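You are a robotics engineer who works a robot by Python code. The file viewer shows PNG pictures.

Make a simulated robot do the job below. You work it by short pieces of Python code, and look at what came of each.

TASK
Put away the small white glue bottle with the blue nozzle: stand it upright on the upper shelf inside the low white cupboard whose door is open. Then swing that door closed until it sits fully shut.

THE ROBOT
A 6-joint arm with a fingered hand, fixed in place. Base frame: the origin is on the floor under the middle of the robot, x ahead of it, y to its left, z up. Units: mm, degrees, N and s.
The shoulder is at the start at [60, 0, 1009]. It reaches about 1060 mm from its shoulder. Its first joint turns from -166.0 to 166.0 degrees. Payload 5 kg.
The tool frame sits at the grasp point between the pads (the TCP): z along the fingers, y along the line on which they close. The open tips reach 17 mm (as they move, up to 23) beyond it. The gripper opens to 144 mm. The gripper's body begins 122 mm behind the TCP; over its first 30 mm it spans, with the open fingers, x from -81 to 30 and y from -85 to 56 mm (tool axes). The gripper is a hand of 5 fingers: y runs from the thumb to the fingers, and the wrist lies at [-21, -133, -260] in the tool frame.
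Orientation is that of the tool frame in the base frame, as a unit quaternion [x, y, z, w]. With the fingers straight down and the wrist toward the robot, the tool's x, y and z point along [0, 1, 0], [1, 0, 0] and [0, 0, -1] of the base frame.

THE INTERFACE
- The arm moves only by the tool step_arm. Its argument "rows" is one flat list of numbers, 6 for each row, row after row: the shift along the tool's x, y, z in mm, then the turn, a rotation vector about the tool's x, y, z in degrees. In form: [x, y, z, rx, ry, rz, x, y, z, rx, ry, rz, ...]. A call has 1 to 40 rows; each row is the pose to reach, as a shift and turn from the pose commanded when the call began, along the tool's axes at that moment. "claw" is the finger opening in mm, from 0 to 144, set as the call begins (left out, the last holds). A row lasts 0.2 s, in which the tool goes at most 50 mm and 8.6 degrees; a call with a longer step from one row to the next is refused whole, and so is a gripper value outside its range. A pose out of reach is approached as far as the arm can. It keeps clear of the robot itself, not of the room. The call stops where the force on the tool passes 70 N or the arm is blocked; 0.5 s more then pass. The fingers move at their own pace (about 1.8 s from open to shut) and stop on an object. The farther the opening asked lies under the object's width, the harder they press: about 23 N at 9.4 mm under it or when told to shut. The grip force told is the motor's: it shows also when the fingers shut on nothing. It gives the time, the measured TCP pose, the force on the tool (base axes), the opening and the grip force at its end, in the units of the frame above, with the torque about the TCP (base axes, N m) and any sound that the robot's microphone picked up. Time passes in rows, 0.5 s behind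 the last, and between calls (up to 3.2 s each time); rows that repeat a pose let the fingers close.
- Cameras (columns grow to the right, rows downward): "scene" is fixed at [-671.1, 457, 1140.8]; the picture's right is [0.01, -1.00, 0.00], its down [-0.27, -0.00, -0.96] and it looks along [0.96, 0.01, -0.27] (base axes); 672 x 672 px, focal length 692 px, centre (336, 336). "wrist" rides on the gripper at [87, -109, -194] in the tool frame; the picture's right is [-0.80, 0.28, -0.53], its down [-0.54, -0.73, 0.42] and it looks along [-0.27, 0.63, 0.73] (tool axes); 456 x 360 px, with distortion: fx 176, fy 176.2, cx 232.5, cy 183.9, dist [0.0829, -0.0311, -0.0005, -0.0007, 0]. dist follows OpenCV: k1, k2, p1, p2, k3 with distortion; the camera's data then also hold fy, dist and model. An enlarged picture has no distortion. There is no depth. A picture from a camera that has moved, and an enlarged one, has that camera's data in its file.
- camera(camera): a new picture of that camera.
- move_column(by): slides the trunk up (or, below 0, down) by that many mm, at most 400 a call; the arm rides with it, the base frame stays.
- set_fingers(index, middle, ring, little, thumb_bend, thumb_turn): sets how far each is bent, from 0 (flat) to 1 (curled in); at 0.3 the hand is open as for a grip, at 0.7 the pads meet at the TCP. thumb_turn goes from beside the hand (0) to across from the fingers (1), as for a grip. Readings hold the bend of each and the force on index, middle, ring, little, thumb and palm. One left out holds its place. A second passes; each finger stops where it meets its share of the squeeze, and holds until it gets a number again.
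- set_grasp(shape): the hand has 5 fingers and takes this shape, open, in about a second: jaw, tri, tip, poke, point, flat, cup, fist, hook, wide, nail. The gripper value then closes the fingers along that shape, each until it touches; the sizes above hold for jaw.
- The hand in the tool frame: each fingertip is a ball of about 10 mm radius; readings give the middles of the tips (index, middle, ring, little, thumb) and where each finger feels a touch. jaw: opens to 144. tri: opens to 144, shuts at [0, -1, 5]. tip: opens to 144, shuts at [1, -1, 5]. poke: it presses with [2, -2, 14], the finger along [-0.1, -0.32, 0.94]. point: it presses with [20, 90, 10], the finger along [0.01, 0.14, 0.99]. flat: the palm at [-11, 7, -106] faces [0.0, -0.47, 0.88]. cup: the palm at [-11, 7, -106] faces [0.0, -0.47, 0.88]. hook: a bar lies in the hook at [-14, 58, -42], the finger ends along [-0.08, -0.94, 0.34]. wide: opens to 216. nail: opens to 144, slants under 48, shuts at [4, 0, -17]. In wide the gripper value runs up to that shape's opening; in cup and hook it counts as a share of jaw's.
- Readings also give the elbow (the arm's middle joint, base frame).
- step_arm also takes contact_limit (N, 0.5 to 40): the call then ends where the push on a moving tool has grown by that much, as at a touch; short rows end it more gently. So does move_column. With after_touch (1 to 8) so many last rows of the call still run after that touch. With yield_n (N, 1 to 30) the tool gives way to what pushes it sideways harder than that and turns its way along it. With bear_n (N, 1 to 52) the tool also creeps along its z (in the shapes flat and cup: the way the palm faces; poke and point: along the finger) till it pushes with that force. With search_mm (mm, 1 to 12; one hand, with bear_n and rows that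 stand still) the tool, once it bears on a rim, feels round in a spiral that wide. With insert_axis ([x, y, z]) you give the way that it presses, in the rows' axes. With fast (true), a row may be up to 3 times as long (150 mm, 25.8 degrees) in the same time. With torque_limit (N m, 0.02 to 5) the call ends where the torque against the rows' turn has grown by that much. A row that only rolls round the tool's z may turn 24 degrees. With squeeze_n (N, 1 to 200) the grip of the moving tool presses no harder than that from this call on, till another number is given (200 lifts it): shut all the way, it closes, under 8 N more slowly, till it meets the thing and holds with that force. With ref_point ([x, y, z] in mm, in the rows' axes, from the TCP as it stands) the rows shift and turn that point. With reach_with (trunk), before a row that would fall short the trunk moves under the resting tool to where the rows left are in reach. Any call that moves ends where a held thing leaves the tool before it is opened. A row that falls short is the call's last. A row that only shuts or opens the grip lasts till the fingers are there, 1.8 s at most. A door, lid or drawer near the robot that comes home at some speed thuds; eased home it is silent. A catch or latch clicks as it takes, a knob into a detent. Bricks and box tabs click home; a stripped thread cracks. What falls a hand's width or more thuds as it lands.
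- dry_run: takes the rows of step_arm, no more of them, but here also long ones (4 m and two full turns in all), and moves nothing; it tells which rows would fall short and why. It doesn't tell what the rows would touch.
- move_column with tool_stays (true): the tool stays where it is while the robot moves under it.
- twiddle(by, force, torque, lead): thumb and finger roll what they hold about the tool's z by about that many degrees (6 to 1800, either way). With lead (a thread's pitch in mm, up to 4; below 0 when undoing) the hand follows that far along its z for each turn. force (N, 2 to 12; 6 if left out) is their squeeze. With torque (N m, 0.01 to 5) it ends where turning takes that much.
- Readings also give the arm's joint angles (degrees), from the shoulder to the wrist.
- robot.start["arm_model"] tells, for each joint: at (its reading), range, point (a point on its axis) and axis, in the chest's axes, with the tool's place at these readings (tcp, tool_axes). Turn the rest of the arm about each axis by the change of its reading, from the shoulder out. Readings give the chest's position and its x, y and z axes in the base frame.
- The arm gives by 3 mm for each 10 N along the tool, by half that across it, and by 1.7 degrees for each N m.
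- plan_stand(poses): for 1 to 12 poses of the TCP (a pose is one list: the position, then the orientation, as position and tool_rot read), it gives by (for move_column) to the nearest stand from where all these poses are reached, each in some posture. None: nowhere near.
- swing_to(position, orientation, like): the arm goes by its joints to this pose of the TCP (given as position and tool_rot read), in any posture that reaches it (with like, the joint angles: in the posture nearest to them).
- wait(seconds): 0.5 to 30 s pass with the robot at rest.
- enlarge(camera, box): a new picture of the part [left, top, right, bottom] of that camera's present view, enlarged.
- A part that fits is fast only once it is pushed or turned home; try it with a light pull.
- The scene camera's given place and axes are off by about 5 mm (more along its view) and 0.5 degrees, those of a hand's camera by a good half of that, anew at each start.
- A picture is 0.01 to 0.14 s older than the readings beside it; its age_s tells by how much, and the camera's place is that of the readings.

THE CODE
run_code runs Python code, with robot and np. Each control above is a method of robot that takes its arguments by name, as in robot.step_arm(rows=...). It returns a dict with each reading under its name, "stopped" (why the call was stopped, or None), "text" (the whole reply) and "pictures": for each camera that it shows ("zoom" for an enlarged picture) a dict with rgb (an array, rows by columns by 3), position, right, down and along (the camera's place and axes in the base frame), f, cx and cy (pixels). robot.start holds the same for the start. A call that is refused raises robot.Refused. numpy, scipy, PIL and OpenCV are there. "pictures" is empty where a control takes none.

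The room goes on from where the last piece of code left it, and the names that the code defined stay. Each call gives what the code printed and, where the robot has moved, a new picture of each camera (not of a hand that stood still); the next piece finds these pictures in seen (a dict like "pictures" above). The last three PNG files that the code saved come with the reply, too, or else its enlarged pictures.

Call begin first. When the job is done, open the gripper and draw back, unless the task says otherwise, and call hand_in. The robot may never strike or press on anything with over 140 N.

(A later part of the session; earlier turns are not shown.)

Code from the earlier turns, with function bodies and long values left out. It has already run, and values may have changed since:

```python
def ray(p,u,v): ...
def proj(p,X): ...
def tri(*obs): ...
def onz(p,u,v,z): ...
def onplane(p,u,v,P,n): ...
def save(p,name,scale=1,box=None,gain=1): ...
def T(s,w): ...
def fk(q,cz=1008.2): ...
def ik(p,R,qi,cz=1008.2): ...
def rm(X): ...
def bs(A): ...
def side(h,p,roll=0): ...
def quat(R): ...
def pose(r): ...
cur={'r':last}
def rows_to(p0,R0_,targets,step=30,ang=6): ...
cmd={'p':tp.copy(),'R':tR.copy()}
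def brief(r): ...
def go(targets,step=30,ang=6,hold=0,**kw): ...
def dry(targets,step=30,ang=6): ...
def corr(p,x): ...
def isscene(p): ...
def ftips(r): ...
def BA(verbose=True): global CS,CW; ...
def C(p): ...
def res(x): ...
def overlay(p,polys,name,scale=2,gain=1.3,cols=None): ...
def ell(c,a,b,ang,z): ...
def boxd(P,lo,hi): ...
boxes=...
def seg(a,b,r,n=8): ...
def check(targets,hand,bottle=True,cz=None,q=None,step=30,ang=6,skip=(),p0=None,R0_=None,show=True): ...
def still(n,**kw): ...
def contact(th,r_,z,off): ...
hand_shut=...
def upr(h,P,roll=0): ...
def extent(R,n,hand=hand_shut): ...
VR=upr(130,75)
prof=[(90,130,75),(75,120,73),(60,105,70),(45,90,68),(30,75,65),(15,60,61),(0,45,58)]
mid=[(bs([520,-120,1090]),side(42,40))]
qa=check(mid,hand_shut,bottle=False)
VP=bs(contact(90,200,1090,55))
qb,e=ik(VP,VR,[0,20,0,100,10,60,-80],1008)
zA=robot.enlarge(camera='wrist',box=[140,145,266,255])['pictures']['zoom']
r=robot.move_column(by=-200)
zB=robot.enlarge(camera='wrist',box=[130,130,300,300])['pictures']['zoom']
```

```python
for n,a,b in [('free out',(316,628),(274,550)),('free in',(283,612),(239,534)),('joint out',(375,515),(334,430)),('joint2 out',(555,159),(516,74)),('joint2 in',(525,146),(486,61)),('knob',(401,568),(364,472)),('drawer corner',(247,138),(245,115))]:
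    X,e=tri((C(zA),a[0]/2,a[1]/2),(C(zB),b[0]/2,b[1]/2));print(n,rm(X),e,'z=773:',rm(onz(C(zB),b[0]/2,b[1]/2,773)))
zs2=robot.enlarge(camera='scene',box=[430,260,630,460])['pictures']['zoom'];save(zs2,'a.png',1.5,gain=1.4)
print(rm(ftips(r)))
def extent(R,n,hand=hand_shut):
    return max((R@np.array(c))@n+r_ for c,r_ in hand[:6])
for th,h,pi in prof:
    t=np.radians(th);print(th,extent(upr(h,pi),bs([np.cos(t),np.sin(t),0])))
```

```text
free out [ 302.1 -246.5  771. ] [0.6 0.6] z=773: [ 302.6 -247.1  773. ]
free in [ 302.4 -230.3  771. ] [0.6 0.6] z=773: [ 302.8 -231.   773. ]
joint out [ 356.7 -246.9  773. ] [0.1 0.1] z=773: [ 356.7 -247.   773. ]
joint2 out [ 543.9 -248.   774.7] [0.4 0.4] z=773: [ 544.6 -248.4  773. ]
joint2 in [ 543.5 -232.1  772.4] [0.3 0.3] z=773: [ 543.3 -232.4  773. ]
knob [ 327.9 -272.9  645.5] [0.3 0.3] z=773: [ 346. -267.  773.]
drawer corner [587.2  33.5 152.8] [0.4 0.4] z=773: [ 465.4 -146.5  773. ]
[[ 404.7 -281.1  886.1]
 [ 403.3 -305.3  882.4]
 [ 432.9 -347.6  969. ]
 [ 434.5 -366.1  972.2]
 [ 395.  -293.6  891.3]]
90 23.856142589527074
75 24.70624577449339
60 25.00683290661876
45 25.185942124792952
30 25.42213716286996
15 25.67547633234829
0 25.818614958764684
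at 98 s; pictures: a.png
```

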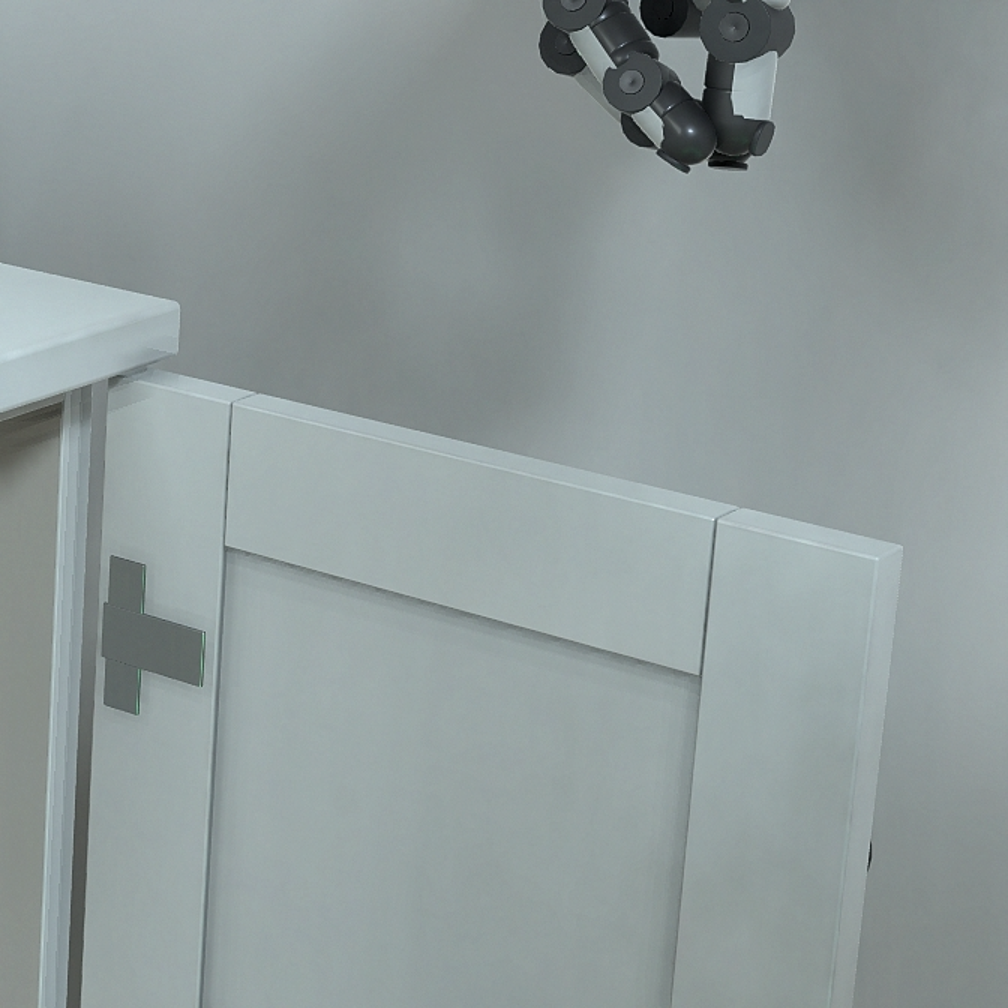

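```python
H=np.array([596.,-241])
prof=[(90,132,74),(75,120,72),(60,105,69),(45,90,66),(30,75,63),(15,60,59),(0,46,55),(-5,46,55)]
PRF=np.array(prof)[::-1]
def dp(th,off=31,r_=210,z=736):
    return bs(contact(th,r_,z,off)),upr(np.interp(th,PRF[:,0],PRF[:,1]),np.interp(th,PRF[:,0],PRF[:,2]))
boxes['door']=([302,-247,50],[600,-231,773])
down=[dp(90,56,z=800),dp(90,56)]
q=check(down,hand_shut,bottle=False)
arc=[dp(t) for t in range(90,-1,-10)]
check(arc,hand_shut,bottle=False,q=q,p0=down[-1][0],R0_=down[-1][1],skip=('door',))
dry(down+arc,step=60,ang=12)
r=go(down,step=12,contact_limit=5)
if r['stopped'] is None:
    r=go([dp(t) for t in np.arange(90,59,-3)],step=15,ang=4,contact_limit=12,hold=2);print(r['text'])
```

```text
[ 386. -297.  800.] q [ -0.3   5.4   0.  100.6 -10.3  89.3 -71.2] err 0.0 dq 4 wrist [ 381.5 -378.  1081.7] [('hand-door', 31), ('fore-wallR', 74), ('hand-top', 105), ('hand-wallR', 117)]
[ 386. -297.  736.] q [ -0.3   8.1   0.  106.6  -5.5  78.7 -69.8] err 0.0 dq 4 wrist [ 381.5 -378.  1017.7] [('hand-door', 25), ('fore-wallR', 74), ('hand-top', 101), ('hand-wallR', 117)]
[ 386. -272.  736.] q [ -2.5   5.4   0.  109.8  -4.8  77.3 -67.4] err 0.0 dq 3 wrist [ 381.5 -353.  1017.7] [('hand-top', 97), ('fore-wallR', 99), ('hand-rside', 118), ('hand-wallR', 142)]
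[ 383.8 -235.1  736. ] q [ -4.4   0.6   0.  115.7  -2.2  73.9 -57.4] err 0.0 dq 5 wrist [ 366.9 -321.1 1015.7] [('hand-top', 98), ('fore-wallR', 114), ('hand-rside', 118), ('hand-wallR', 157)]
[ 388.1 -198.3  736. ] q [ -6.9  -3.9   0.  120.9   0.6  69.9 -45.8] err 0.0 dq 6 wrist [ 355.1 -288.2 1013.1] [('hand-top', 99), ('hand-rside', 118), ('fore-wallR', 147), ('hand-wallR', 189)]
[ 398.6 -162.8  736. ] q [-10.1  -8.2   0.  125.7   3.6  65.1 -32.2] err 0.0 dq 7 wrist [ 345.8 -254.  1009.6] [('hand-top', 95), ('hand-rside', 116), ('fore-wallR', 180), ('hand-plat', 207)]
[ 415.2 -129.8  736. ] q [-14.6 -11.8   0.  129.7   5.7  59.3 -16.7] err 0.0 dq 8 wrist [ 341.2 -217.6 1005.7] [('hand-top', 88), ('hand-rside', 113), ('hand-plat', 197), ('fore-wallR', 215)]
[ 437.3 -100.1  736. ] q [-20.4 -14.4   0.  132.6   6.1  52.6   1.2] err 0.0 dq 9 wrist [ 342.  -179.7 1001.6] [('hand-top', 77), ('hand-rside', 110), ('hand-drawers', 182), ('hand-plat', 195)]
[464.2 -74.6 736. ] q [-27.1 -15.4   0.  134.2   3.5  45.7  22.2] err 0.0 dq 11 wrist [ 348.6 -141.2  997.1] [('hand-top', 64), ('hand-rside', 107), ('hand-drawers', 146), ('hand-plat', 199)]
[495.  -54.3 736. ] q [-34.  -14.9   0.  134.7  -2.6  38.7  46. ] err 0.0 dq 13 wrist [ 358.4 -103.8  990.6] [('hand-top', 48), ('hand-rside', 104), ('hand-drawers', 112), ('hand-knob', 211)]
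[529.  -39.6 736. ] q [-40.6 -12.4   0.  133.6 -14.4  33.9  73.4] err 0.0 dq 14 wrist [374.5 -67.6 983.5] [('hand-top', 31), ('hand-drawers', 81), ('hand-rside', 101), ('hand-knob', 181)]
[565. -31. 736.] q [-46.4  -8.2   0.  130.9 -30.2  32.7 101.4] err 0.0 dq 14 wrist [396.6 -33.8 976. ] [('hand-top', 11), ('hand-drawers', 46), ('hand-rside', 98), ('hand-knob', 162)]
every row is in reach
fingertips at the last pose, as now bent (base frame): [[433.0, 386.0, 736.0], [417.0, 371.0, 724.0], [395.0, 299.0, 791.0], [385.0, 285.0, 789.0], [416.0, 383.0, 736.0]]
stopped None | room [ 384.6 -296.3  736.6] base [481.5  62.4 736.6] | F [0.2, -1.0, -0.3] T [-0.02, 0.03, -0.01] | w 0.1 g 15.5 ff [0.1, 0.1, 0.0, 0.0, 0.0, 0.1] | q [-0.4, 7.7, 0.0, 106.8, -5.7, 78.7, -69.4] cz 808.6
stopped None | room [ 397.2 -162.3  736.3] base [395.6 166.1 736.3] | F [-0.6, -0.3, 0.5] T [0.02, 0.03, 0.0] | w 0.1 g 14.1 ff [0.1, 0.0, 0.0, 0.0, 0.1, 0.1] | q [-10.1, -8.5, 0.0, 126.0, 3.7, 64.9, -32.5] cz 808.6
time_s: 111.0
position: [395.6, 166.1, 736.3]
tool_rot: [0.556, 0.786, -0.097, -0.253]
contact_force: [-0.6, -0.3, 0.5]
mean force: [-0.25, -0.01, -0.13]
wrist_torque: [0.02, 0.03, 0.0]
gripper_width: 0.1
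grip_force: 14.1
shape: tri
bend: [0.71, 0.71, 1.0, 1.0, 0.71, 1.0]
finger forces: [0.1, 0.0, 0.0, 0.0, 0.1, 0.1]
fingertips: [[11.8, 4.6, 5.7], [-12.7, 4.8, 4.5], [-35.1, -7.7, -93.0], [-52.5, -7.8, -100.3], [-0.2, -6.5, 2.8]]
joint angles: [-10.1, -8.5, 0.0, 126.0, 3.7, 64.9, -32.5]
elbow: [44.6, -0.5, 1165.5]
joints allow a turn about the tool's z of: [140.0, -100.0]
trunk travel left (down, up): [-218.0, 372.0]
chest position: [-0.1, -0.1, 808.6]
chest axes: [[1.0, 0.0, -0.0004], [0.0, 1.0, -0.0006], [0.0004, 0.0006, 1.0]]
at 111 s; pictures: scene, wrist
```

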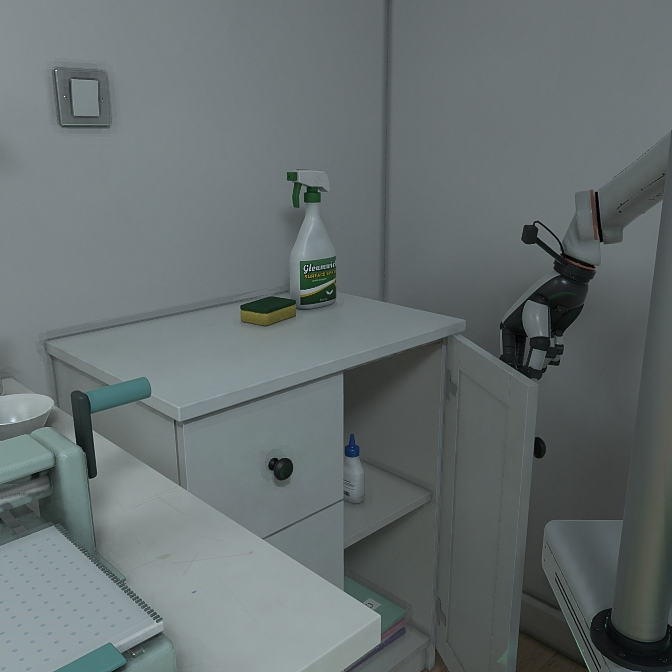

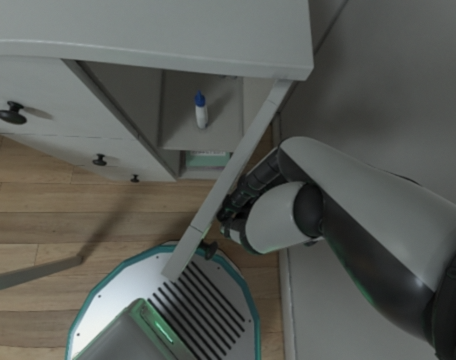

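```python
r=go([dp(t,z=736-(57-t)/45*3) for t in np.arange(57,11,-3)],step=15,ang=4,contact_limit=10,hold=2);print(r.get('mean force'))
z=robot.enlarge(camera='wrist',box=[100,100,330,300])['pictures']['zoom'];save(z,'a.png',2,gain=1.3);zC=z
z=robot.enlarge(camera='scene',box=[310,290,510,490])['pictures']['zoom'];save(z,'b.png',1.5,gain=1.4)
```

```text
stopped None | room [521.8 -41.2 733.4] base [398.1 339.8 733.4] | F [-0.3, -1.5, 0.2] T [0.02, -0.02, 0.0] | w 0.1 g 14.8 ff [0.0, 0.0, 0.0, 0.0, 0.0, 0.0] | q [-39.4, -13.1, 0.0, 134.4, -11.5, 34.0, 67.8] cz 808.6
[-0.24, -0.04, -0.34]
at 119 s; pictures: scene, wrist, a.png, b.png
```

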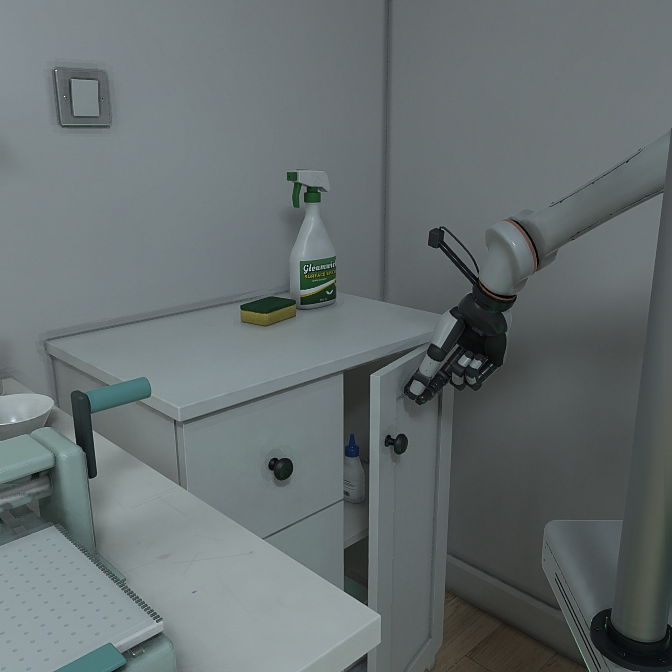

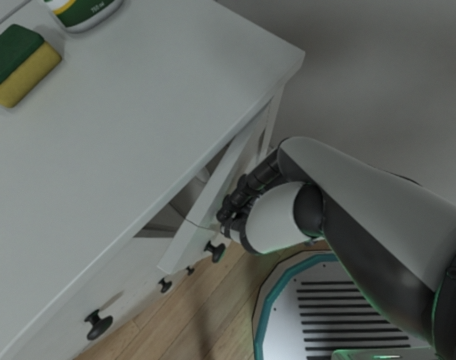

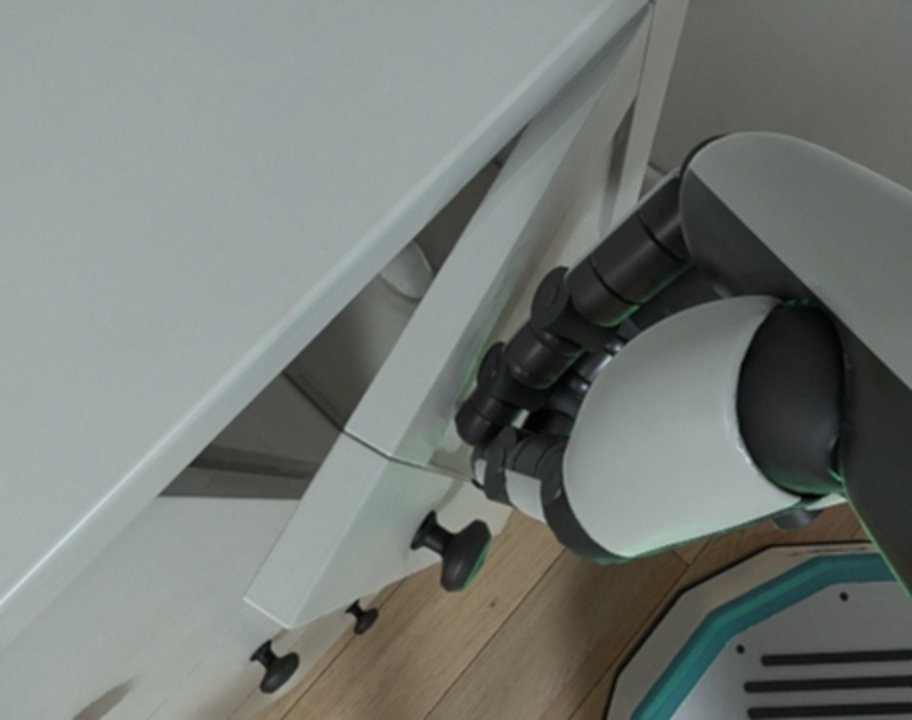

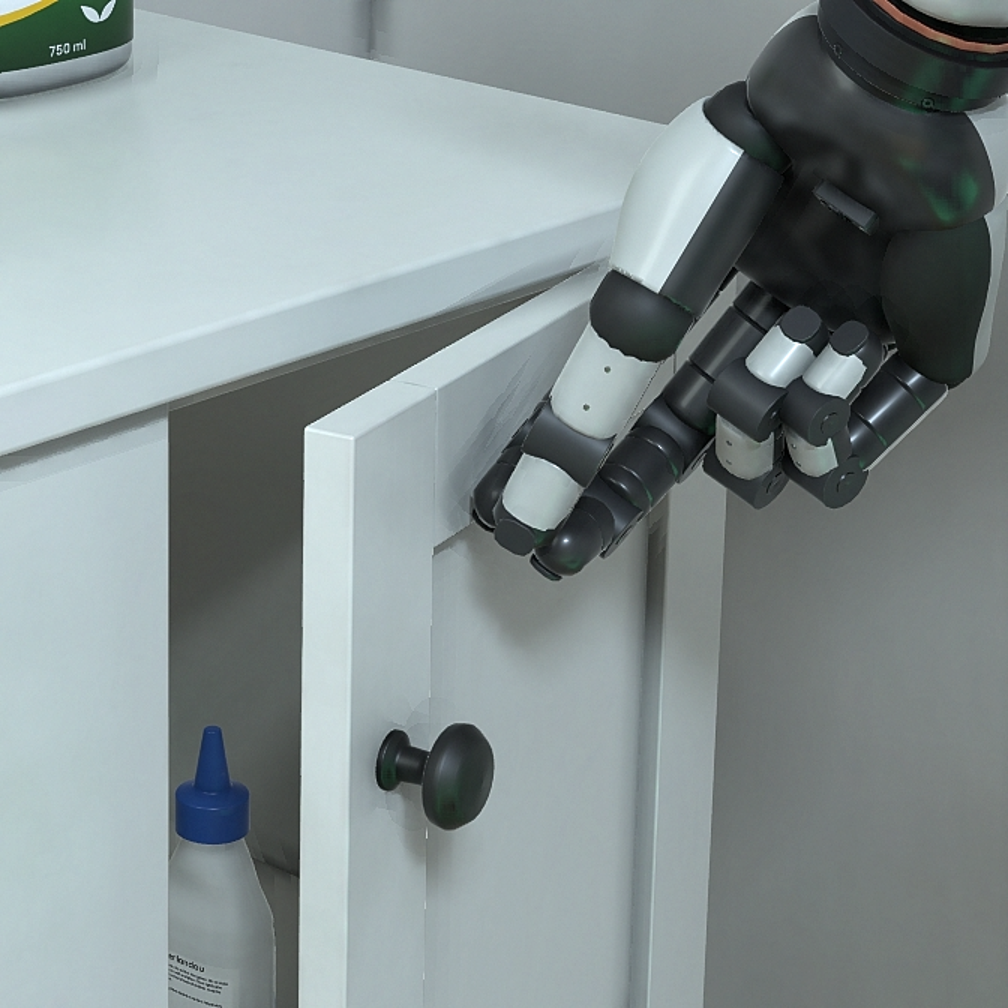

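```python
r=go([dp(t,z=735) for t in list(np.arange(11,3,-1))+list(np.arange(3,-2.6,-.4))],step=15,ang=4,contact_limit=6);print(r['text'])
z=robot.enlarge(camera='wrist',box=[100,100,330,300])['pictures']['zoom'];save(z,'a.png',2,gain=1.3);zD=z
z=robot.enlarge(camera='scene',box=[310,290,510,490])['pictures']['zoom'];save(z,'b.png',1.5,gain=1.4)
```

```text
stopped None | room [572.6 -30.7 735.2] base [426.6 383.2 735.2] | F [-1.4, -0.7, -0.4] T [-0.01, 0.03, 0.05] | w 0.1 g 15.0 ff [0.1, 0.0, 0.0, 0.1, 0.0, 0.1] | q [-46.3, -7.1, 0.0, 129.8, -29.4, 32.6, 100.6] cz 808.5
    heard: click
time_s: 123.9
position: [426.6, 383.2, 735.2]
tool_rot: [0.837, 0.425, 0.148, -0.31]
contact_force: [-1.4, -0.7, -0.4]
wrist_torque: [-0.01, 0.03, 0.05]
gripper_width: 0.1
grip_force: 15.0
shape: tri
bend: [0.71, 0.71, 1.0, 1.0, 0.71, 1.0]
finger forces: [0.1, 0.0, 0.0, 0.1, 0.0, 0.1]
fingertips: [[11.6, 4.4, 5.0], [-12.7, 4.8, 4.5], [-35.1, -7.7, -93.0], [-52.5, -7.8, -100.3], [-0.2, -6.5, 2.8]]
joint angles: [-46.3, -7.1, 0.0, 129.8, -29.4, 32.6, 100.6]
elbow: [55.5, -2.7, 1163.9]
joints allow a turn about the tool's z of: [190.0, -30.0]
trunk travel left (down, up): [-218.0, 372.0]
chest position: [0.3, 1.6, 808.5]
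chest axes: [[1.0, 0.0, -0.0002], [0.0, 1.0, -0.001], [0.0002, 0.001, 1.0]]
heard: click
at 124 s; pictures: scene, wrist, a.png, b.png
```

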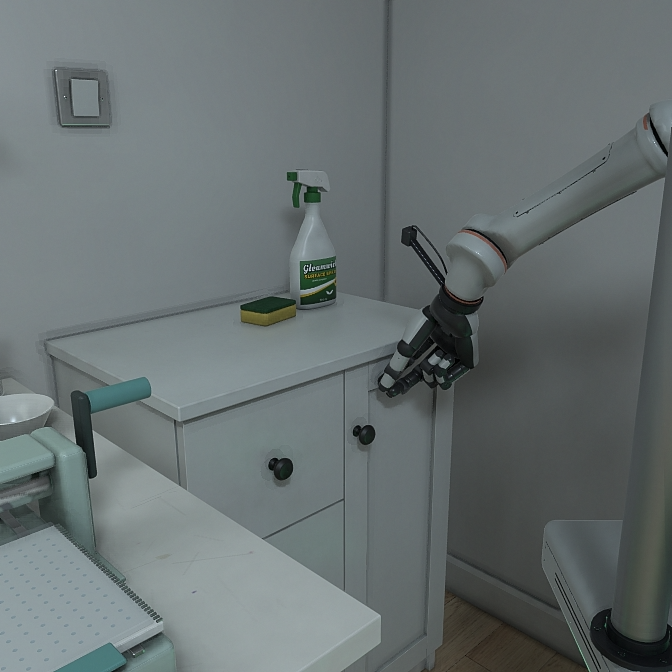

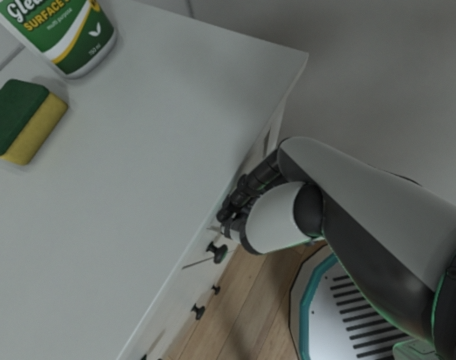

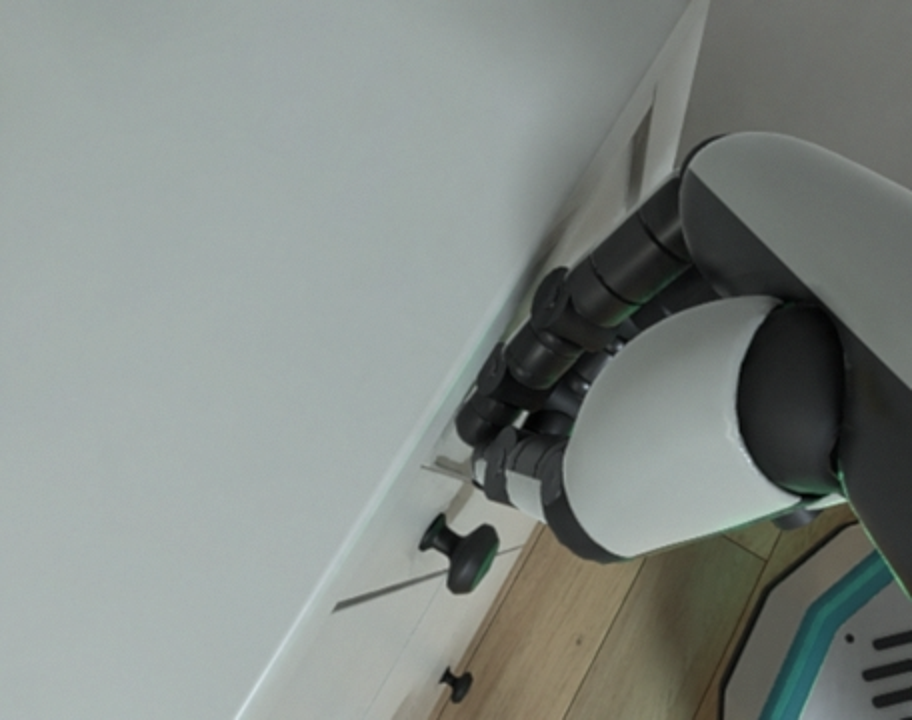

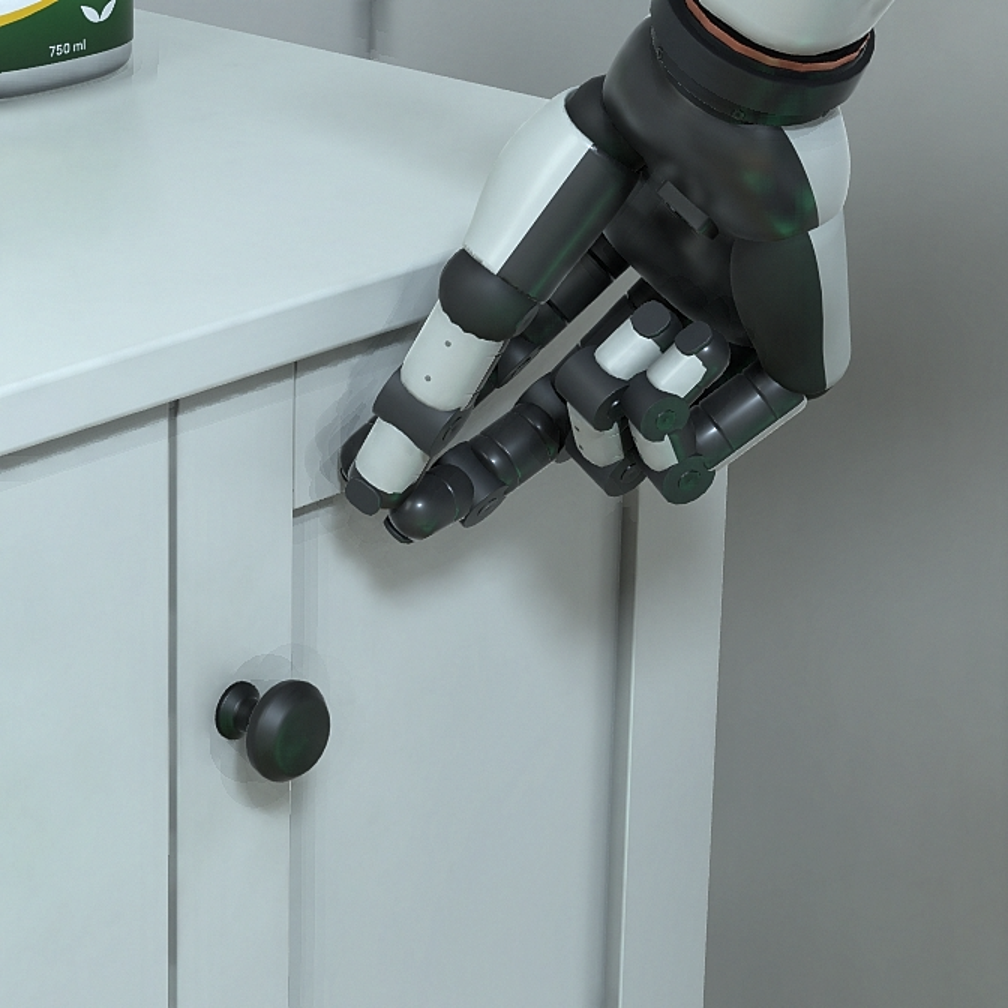

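```python
before=z
p,R=cmd['p'].copy(),cmd['R'].copy()
r=go([(p+bs([8,0,0]),R)],step=.6,contact_limit=3.5)
zmid=robot.enlarge(camera='scene',box=[310,290,510,490])['pictures']['zoom']
r=go([(p+bs([-25,0,0]),R),(p+bs([-45,0,40]),R),(p+bs([-45,0,200]),R)],step=15,hold=1)
after=robot.enlarge(camera='scene',box=[310,290,510,490])['pictures']['zoom']
def knob(p):
    g=p['rgb'][430:540,130:235].astype(float).mean(2);m=g<50;y,x=np.nonzero(m);return round(x.mean(),2),round(y.mean(),2),m.sum()
print(knob(before),knob(zmid),knob(after))
z=robot.enlarge(camera='scene',box=[170,330,510,670])['pictures']['zoom'];save(z,'b.png',1.5,gain=1.4)
z=robot.enlarge(camera='wrist',box=[100,120,330,320])['pictures']['zoom'];save(z,'a.png',2,gain=1.3)
```

```text
resync, off by [-6.3 -6.3  0.3]
stopped stopped in row 4: the force on the tool changed by as much as was asked; the commanded pose now lies on the row's line, as far along as the tool got | room [572.2 -30.  735.3] base [425.8 383.4 735.3] | F [-1.9, -2.8, 0.9] T [0.04, 0.03, 0.02] | w 0.1 g 15.2 ff [0.0, 0.0, 0.0, 0.0, 0.0, 0.1] | q [-46.2, -7.0, 0.0, 129.8, -29.4, 32.4, 100.6] cz 808.5
stopped None | room [529.1 -29.  935.7] base [394.6 353.6 935.7] | F [0.7, 0.2, 0.7] T [0.01, 0.02, 0.01] | w 0.1 g 15.2 ff [0.1, 0.0, 0.0, 0.0, 0.0, 0.1] | q [-47.0, -21.6, 0.0, 113.7, -31.0, 67.8, 79.3] cz 808.5
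(np.float64(54.88), np.float64(54.71), np.int64(3341)) (np.float64(54.9), np.float64(54.72), np.int64(3341)) (np.float64(54.85), np.float64(54.81), np.int64(3325))
at 129 s; pictures: scene, wrist, b.png, a.png
```

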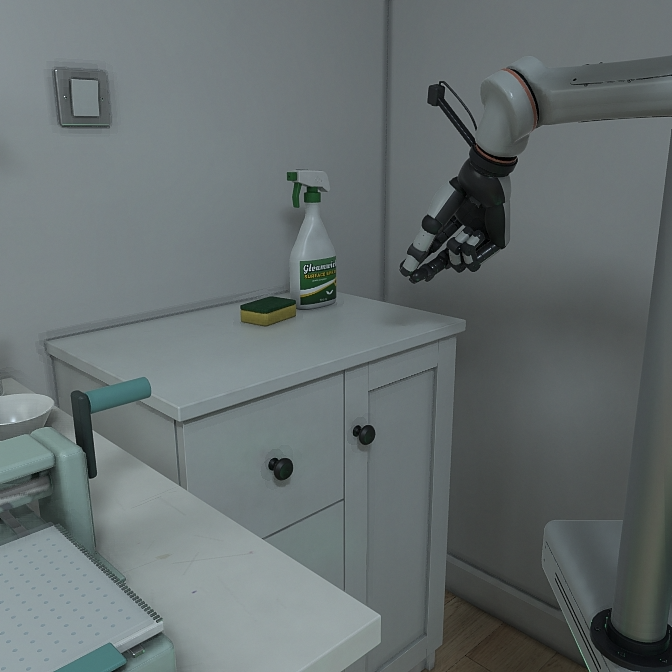

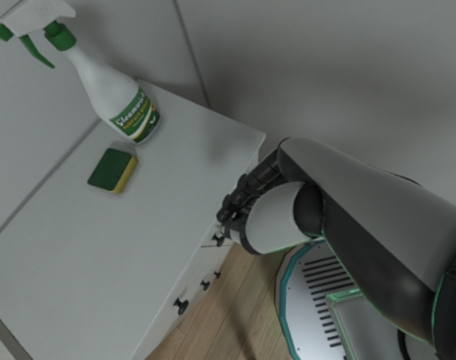

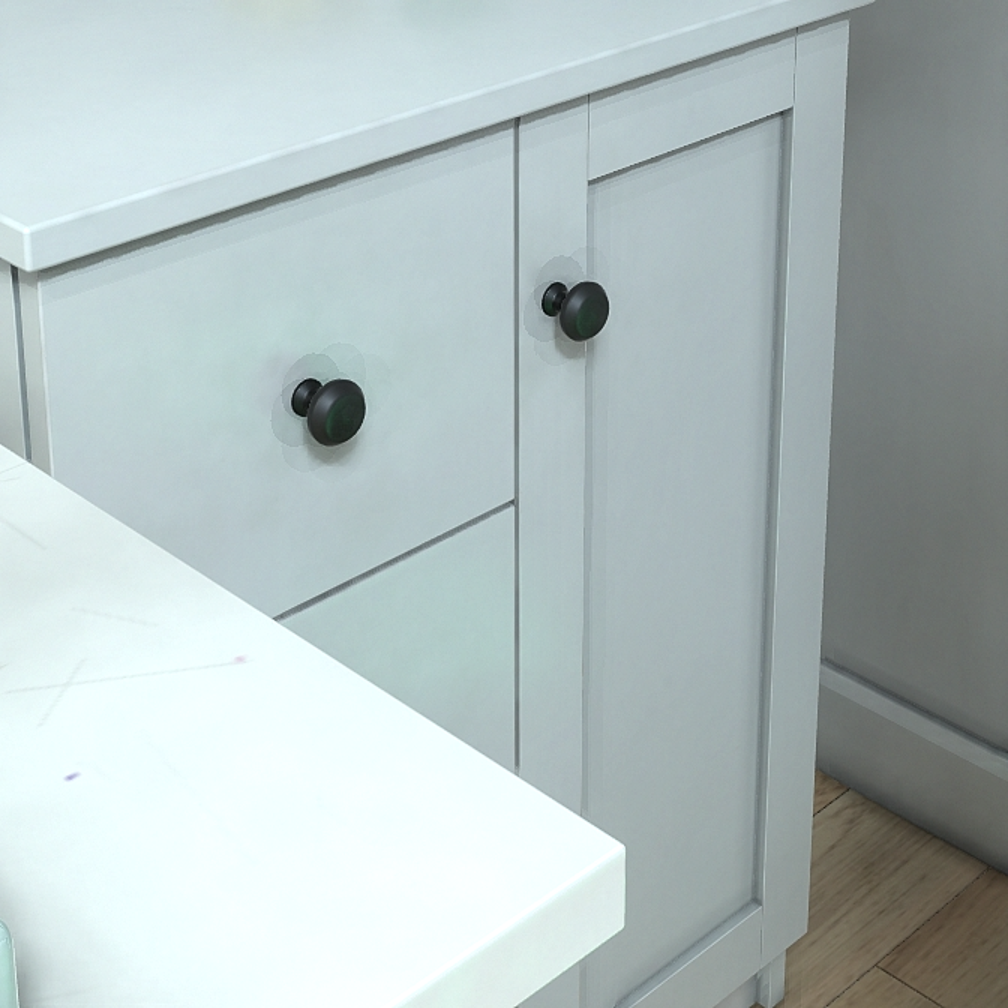

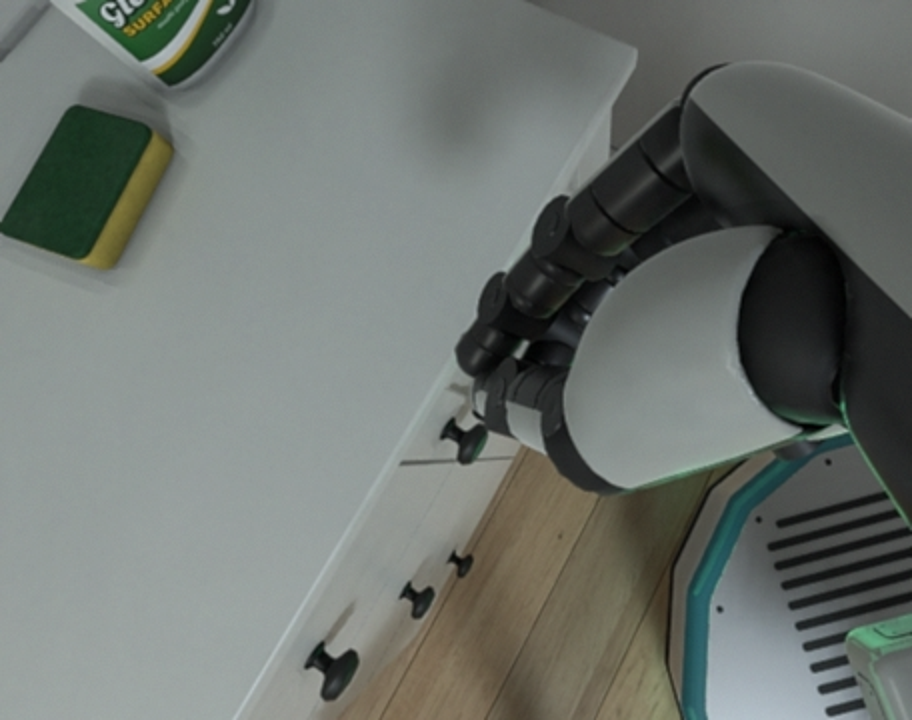

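```python
r=robot.move_column(by=130);cur['r']=r;cmd['p']=cmd['p']+[0,0,130]
r=still(9,claw=144,squeeze_n=200)
r=robot.wait(seconds=3);brief(r)
print(knob(robot.enlarge(camera='scene',box=[310,290,510,490])['pictures']['zoom']))
```

```text
stopped None | room [ 527.8  -29.  1065.6] base [ 393.7  352.7 1065.6] | F [0.1, -0.4, 0.4] T [-0.02, -0.02, 0.02] | w 143.0 g 0.0 ff [0.0, 0.1, 0.0, 0.1, 0.0, 0.1] | q [-46.8, -21.6, 0.0, 113.7, -30.9, 67.9, 79.0] cz 937.8
mean [-0.15, -0.06, -0.13]
stopped None | room [ 527.8  -29.  1065.6] base [ 393.7  352.7 1065.6] | F [0.3, 0.3, 0.0] T [0.0, -0.01, 0.03] | w 143.0 g 0.1 ff [0.0, 0.0, 0.0, 0.0, 0.0, 0.0] | q [-46.8, -21.6, 0.0, 113.7, -30.9, 67.9, 79.0] cz 937.8
(np.float64(54.86), np.float64(54.82), np.int64(3323))
at 137 s; pictures: scene, wrist, 117_zoom.png
```

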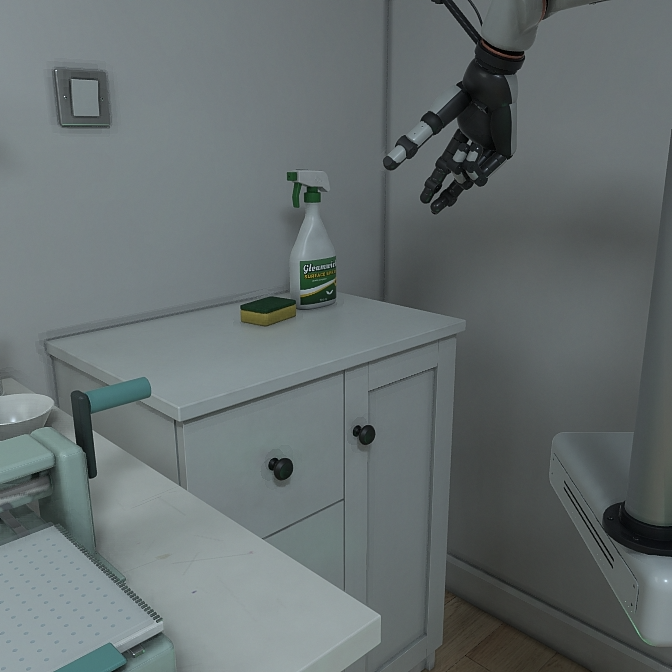

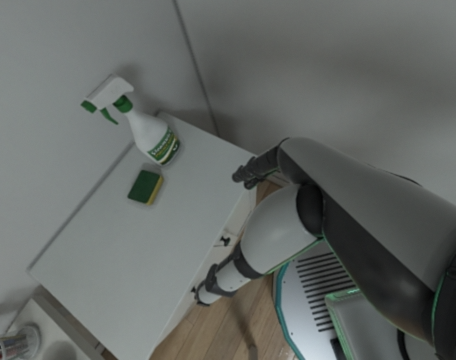

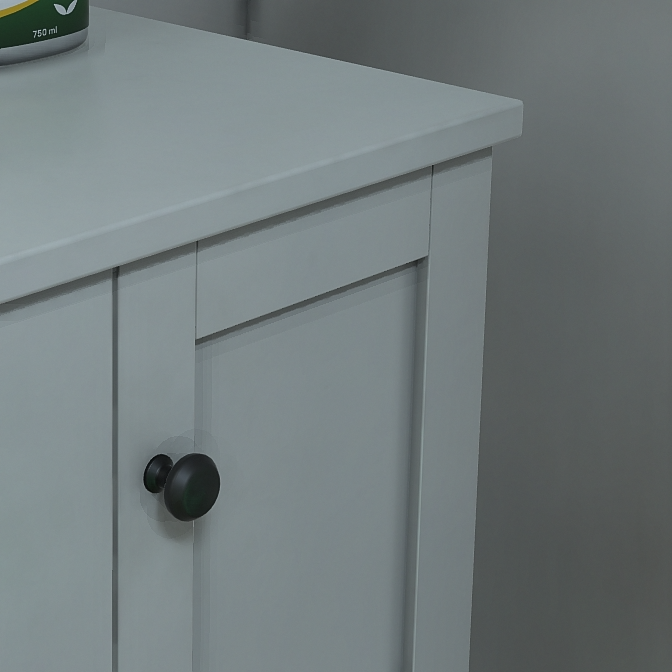

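Request:
hand_in()

```text
Handed in.
```

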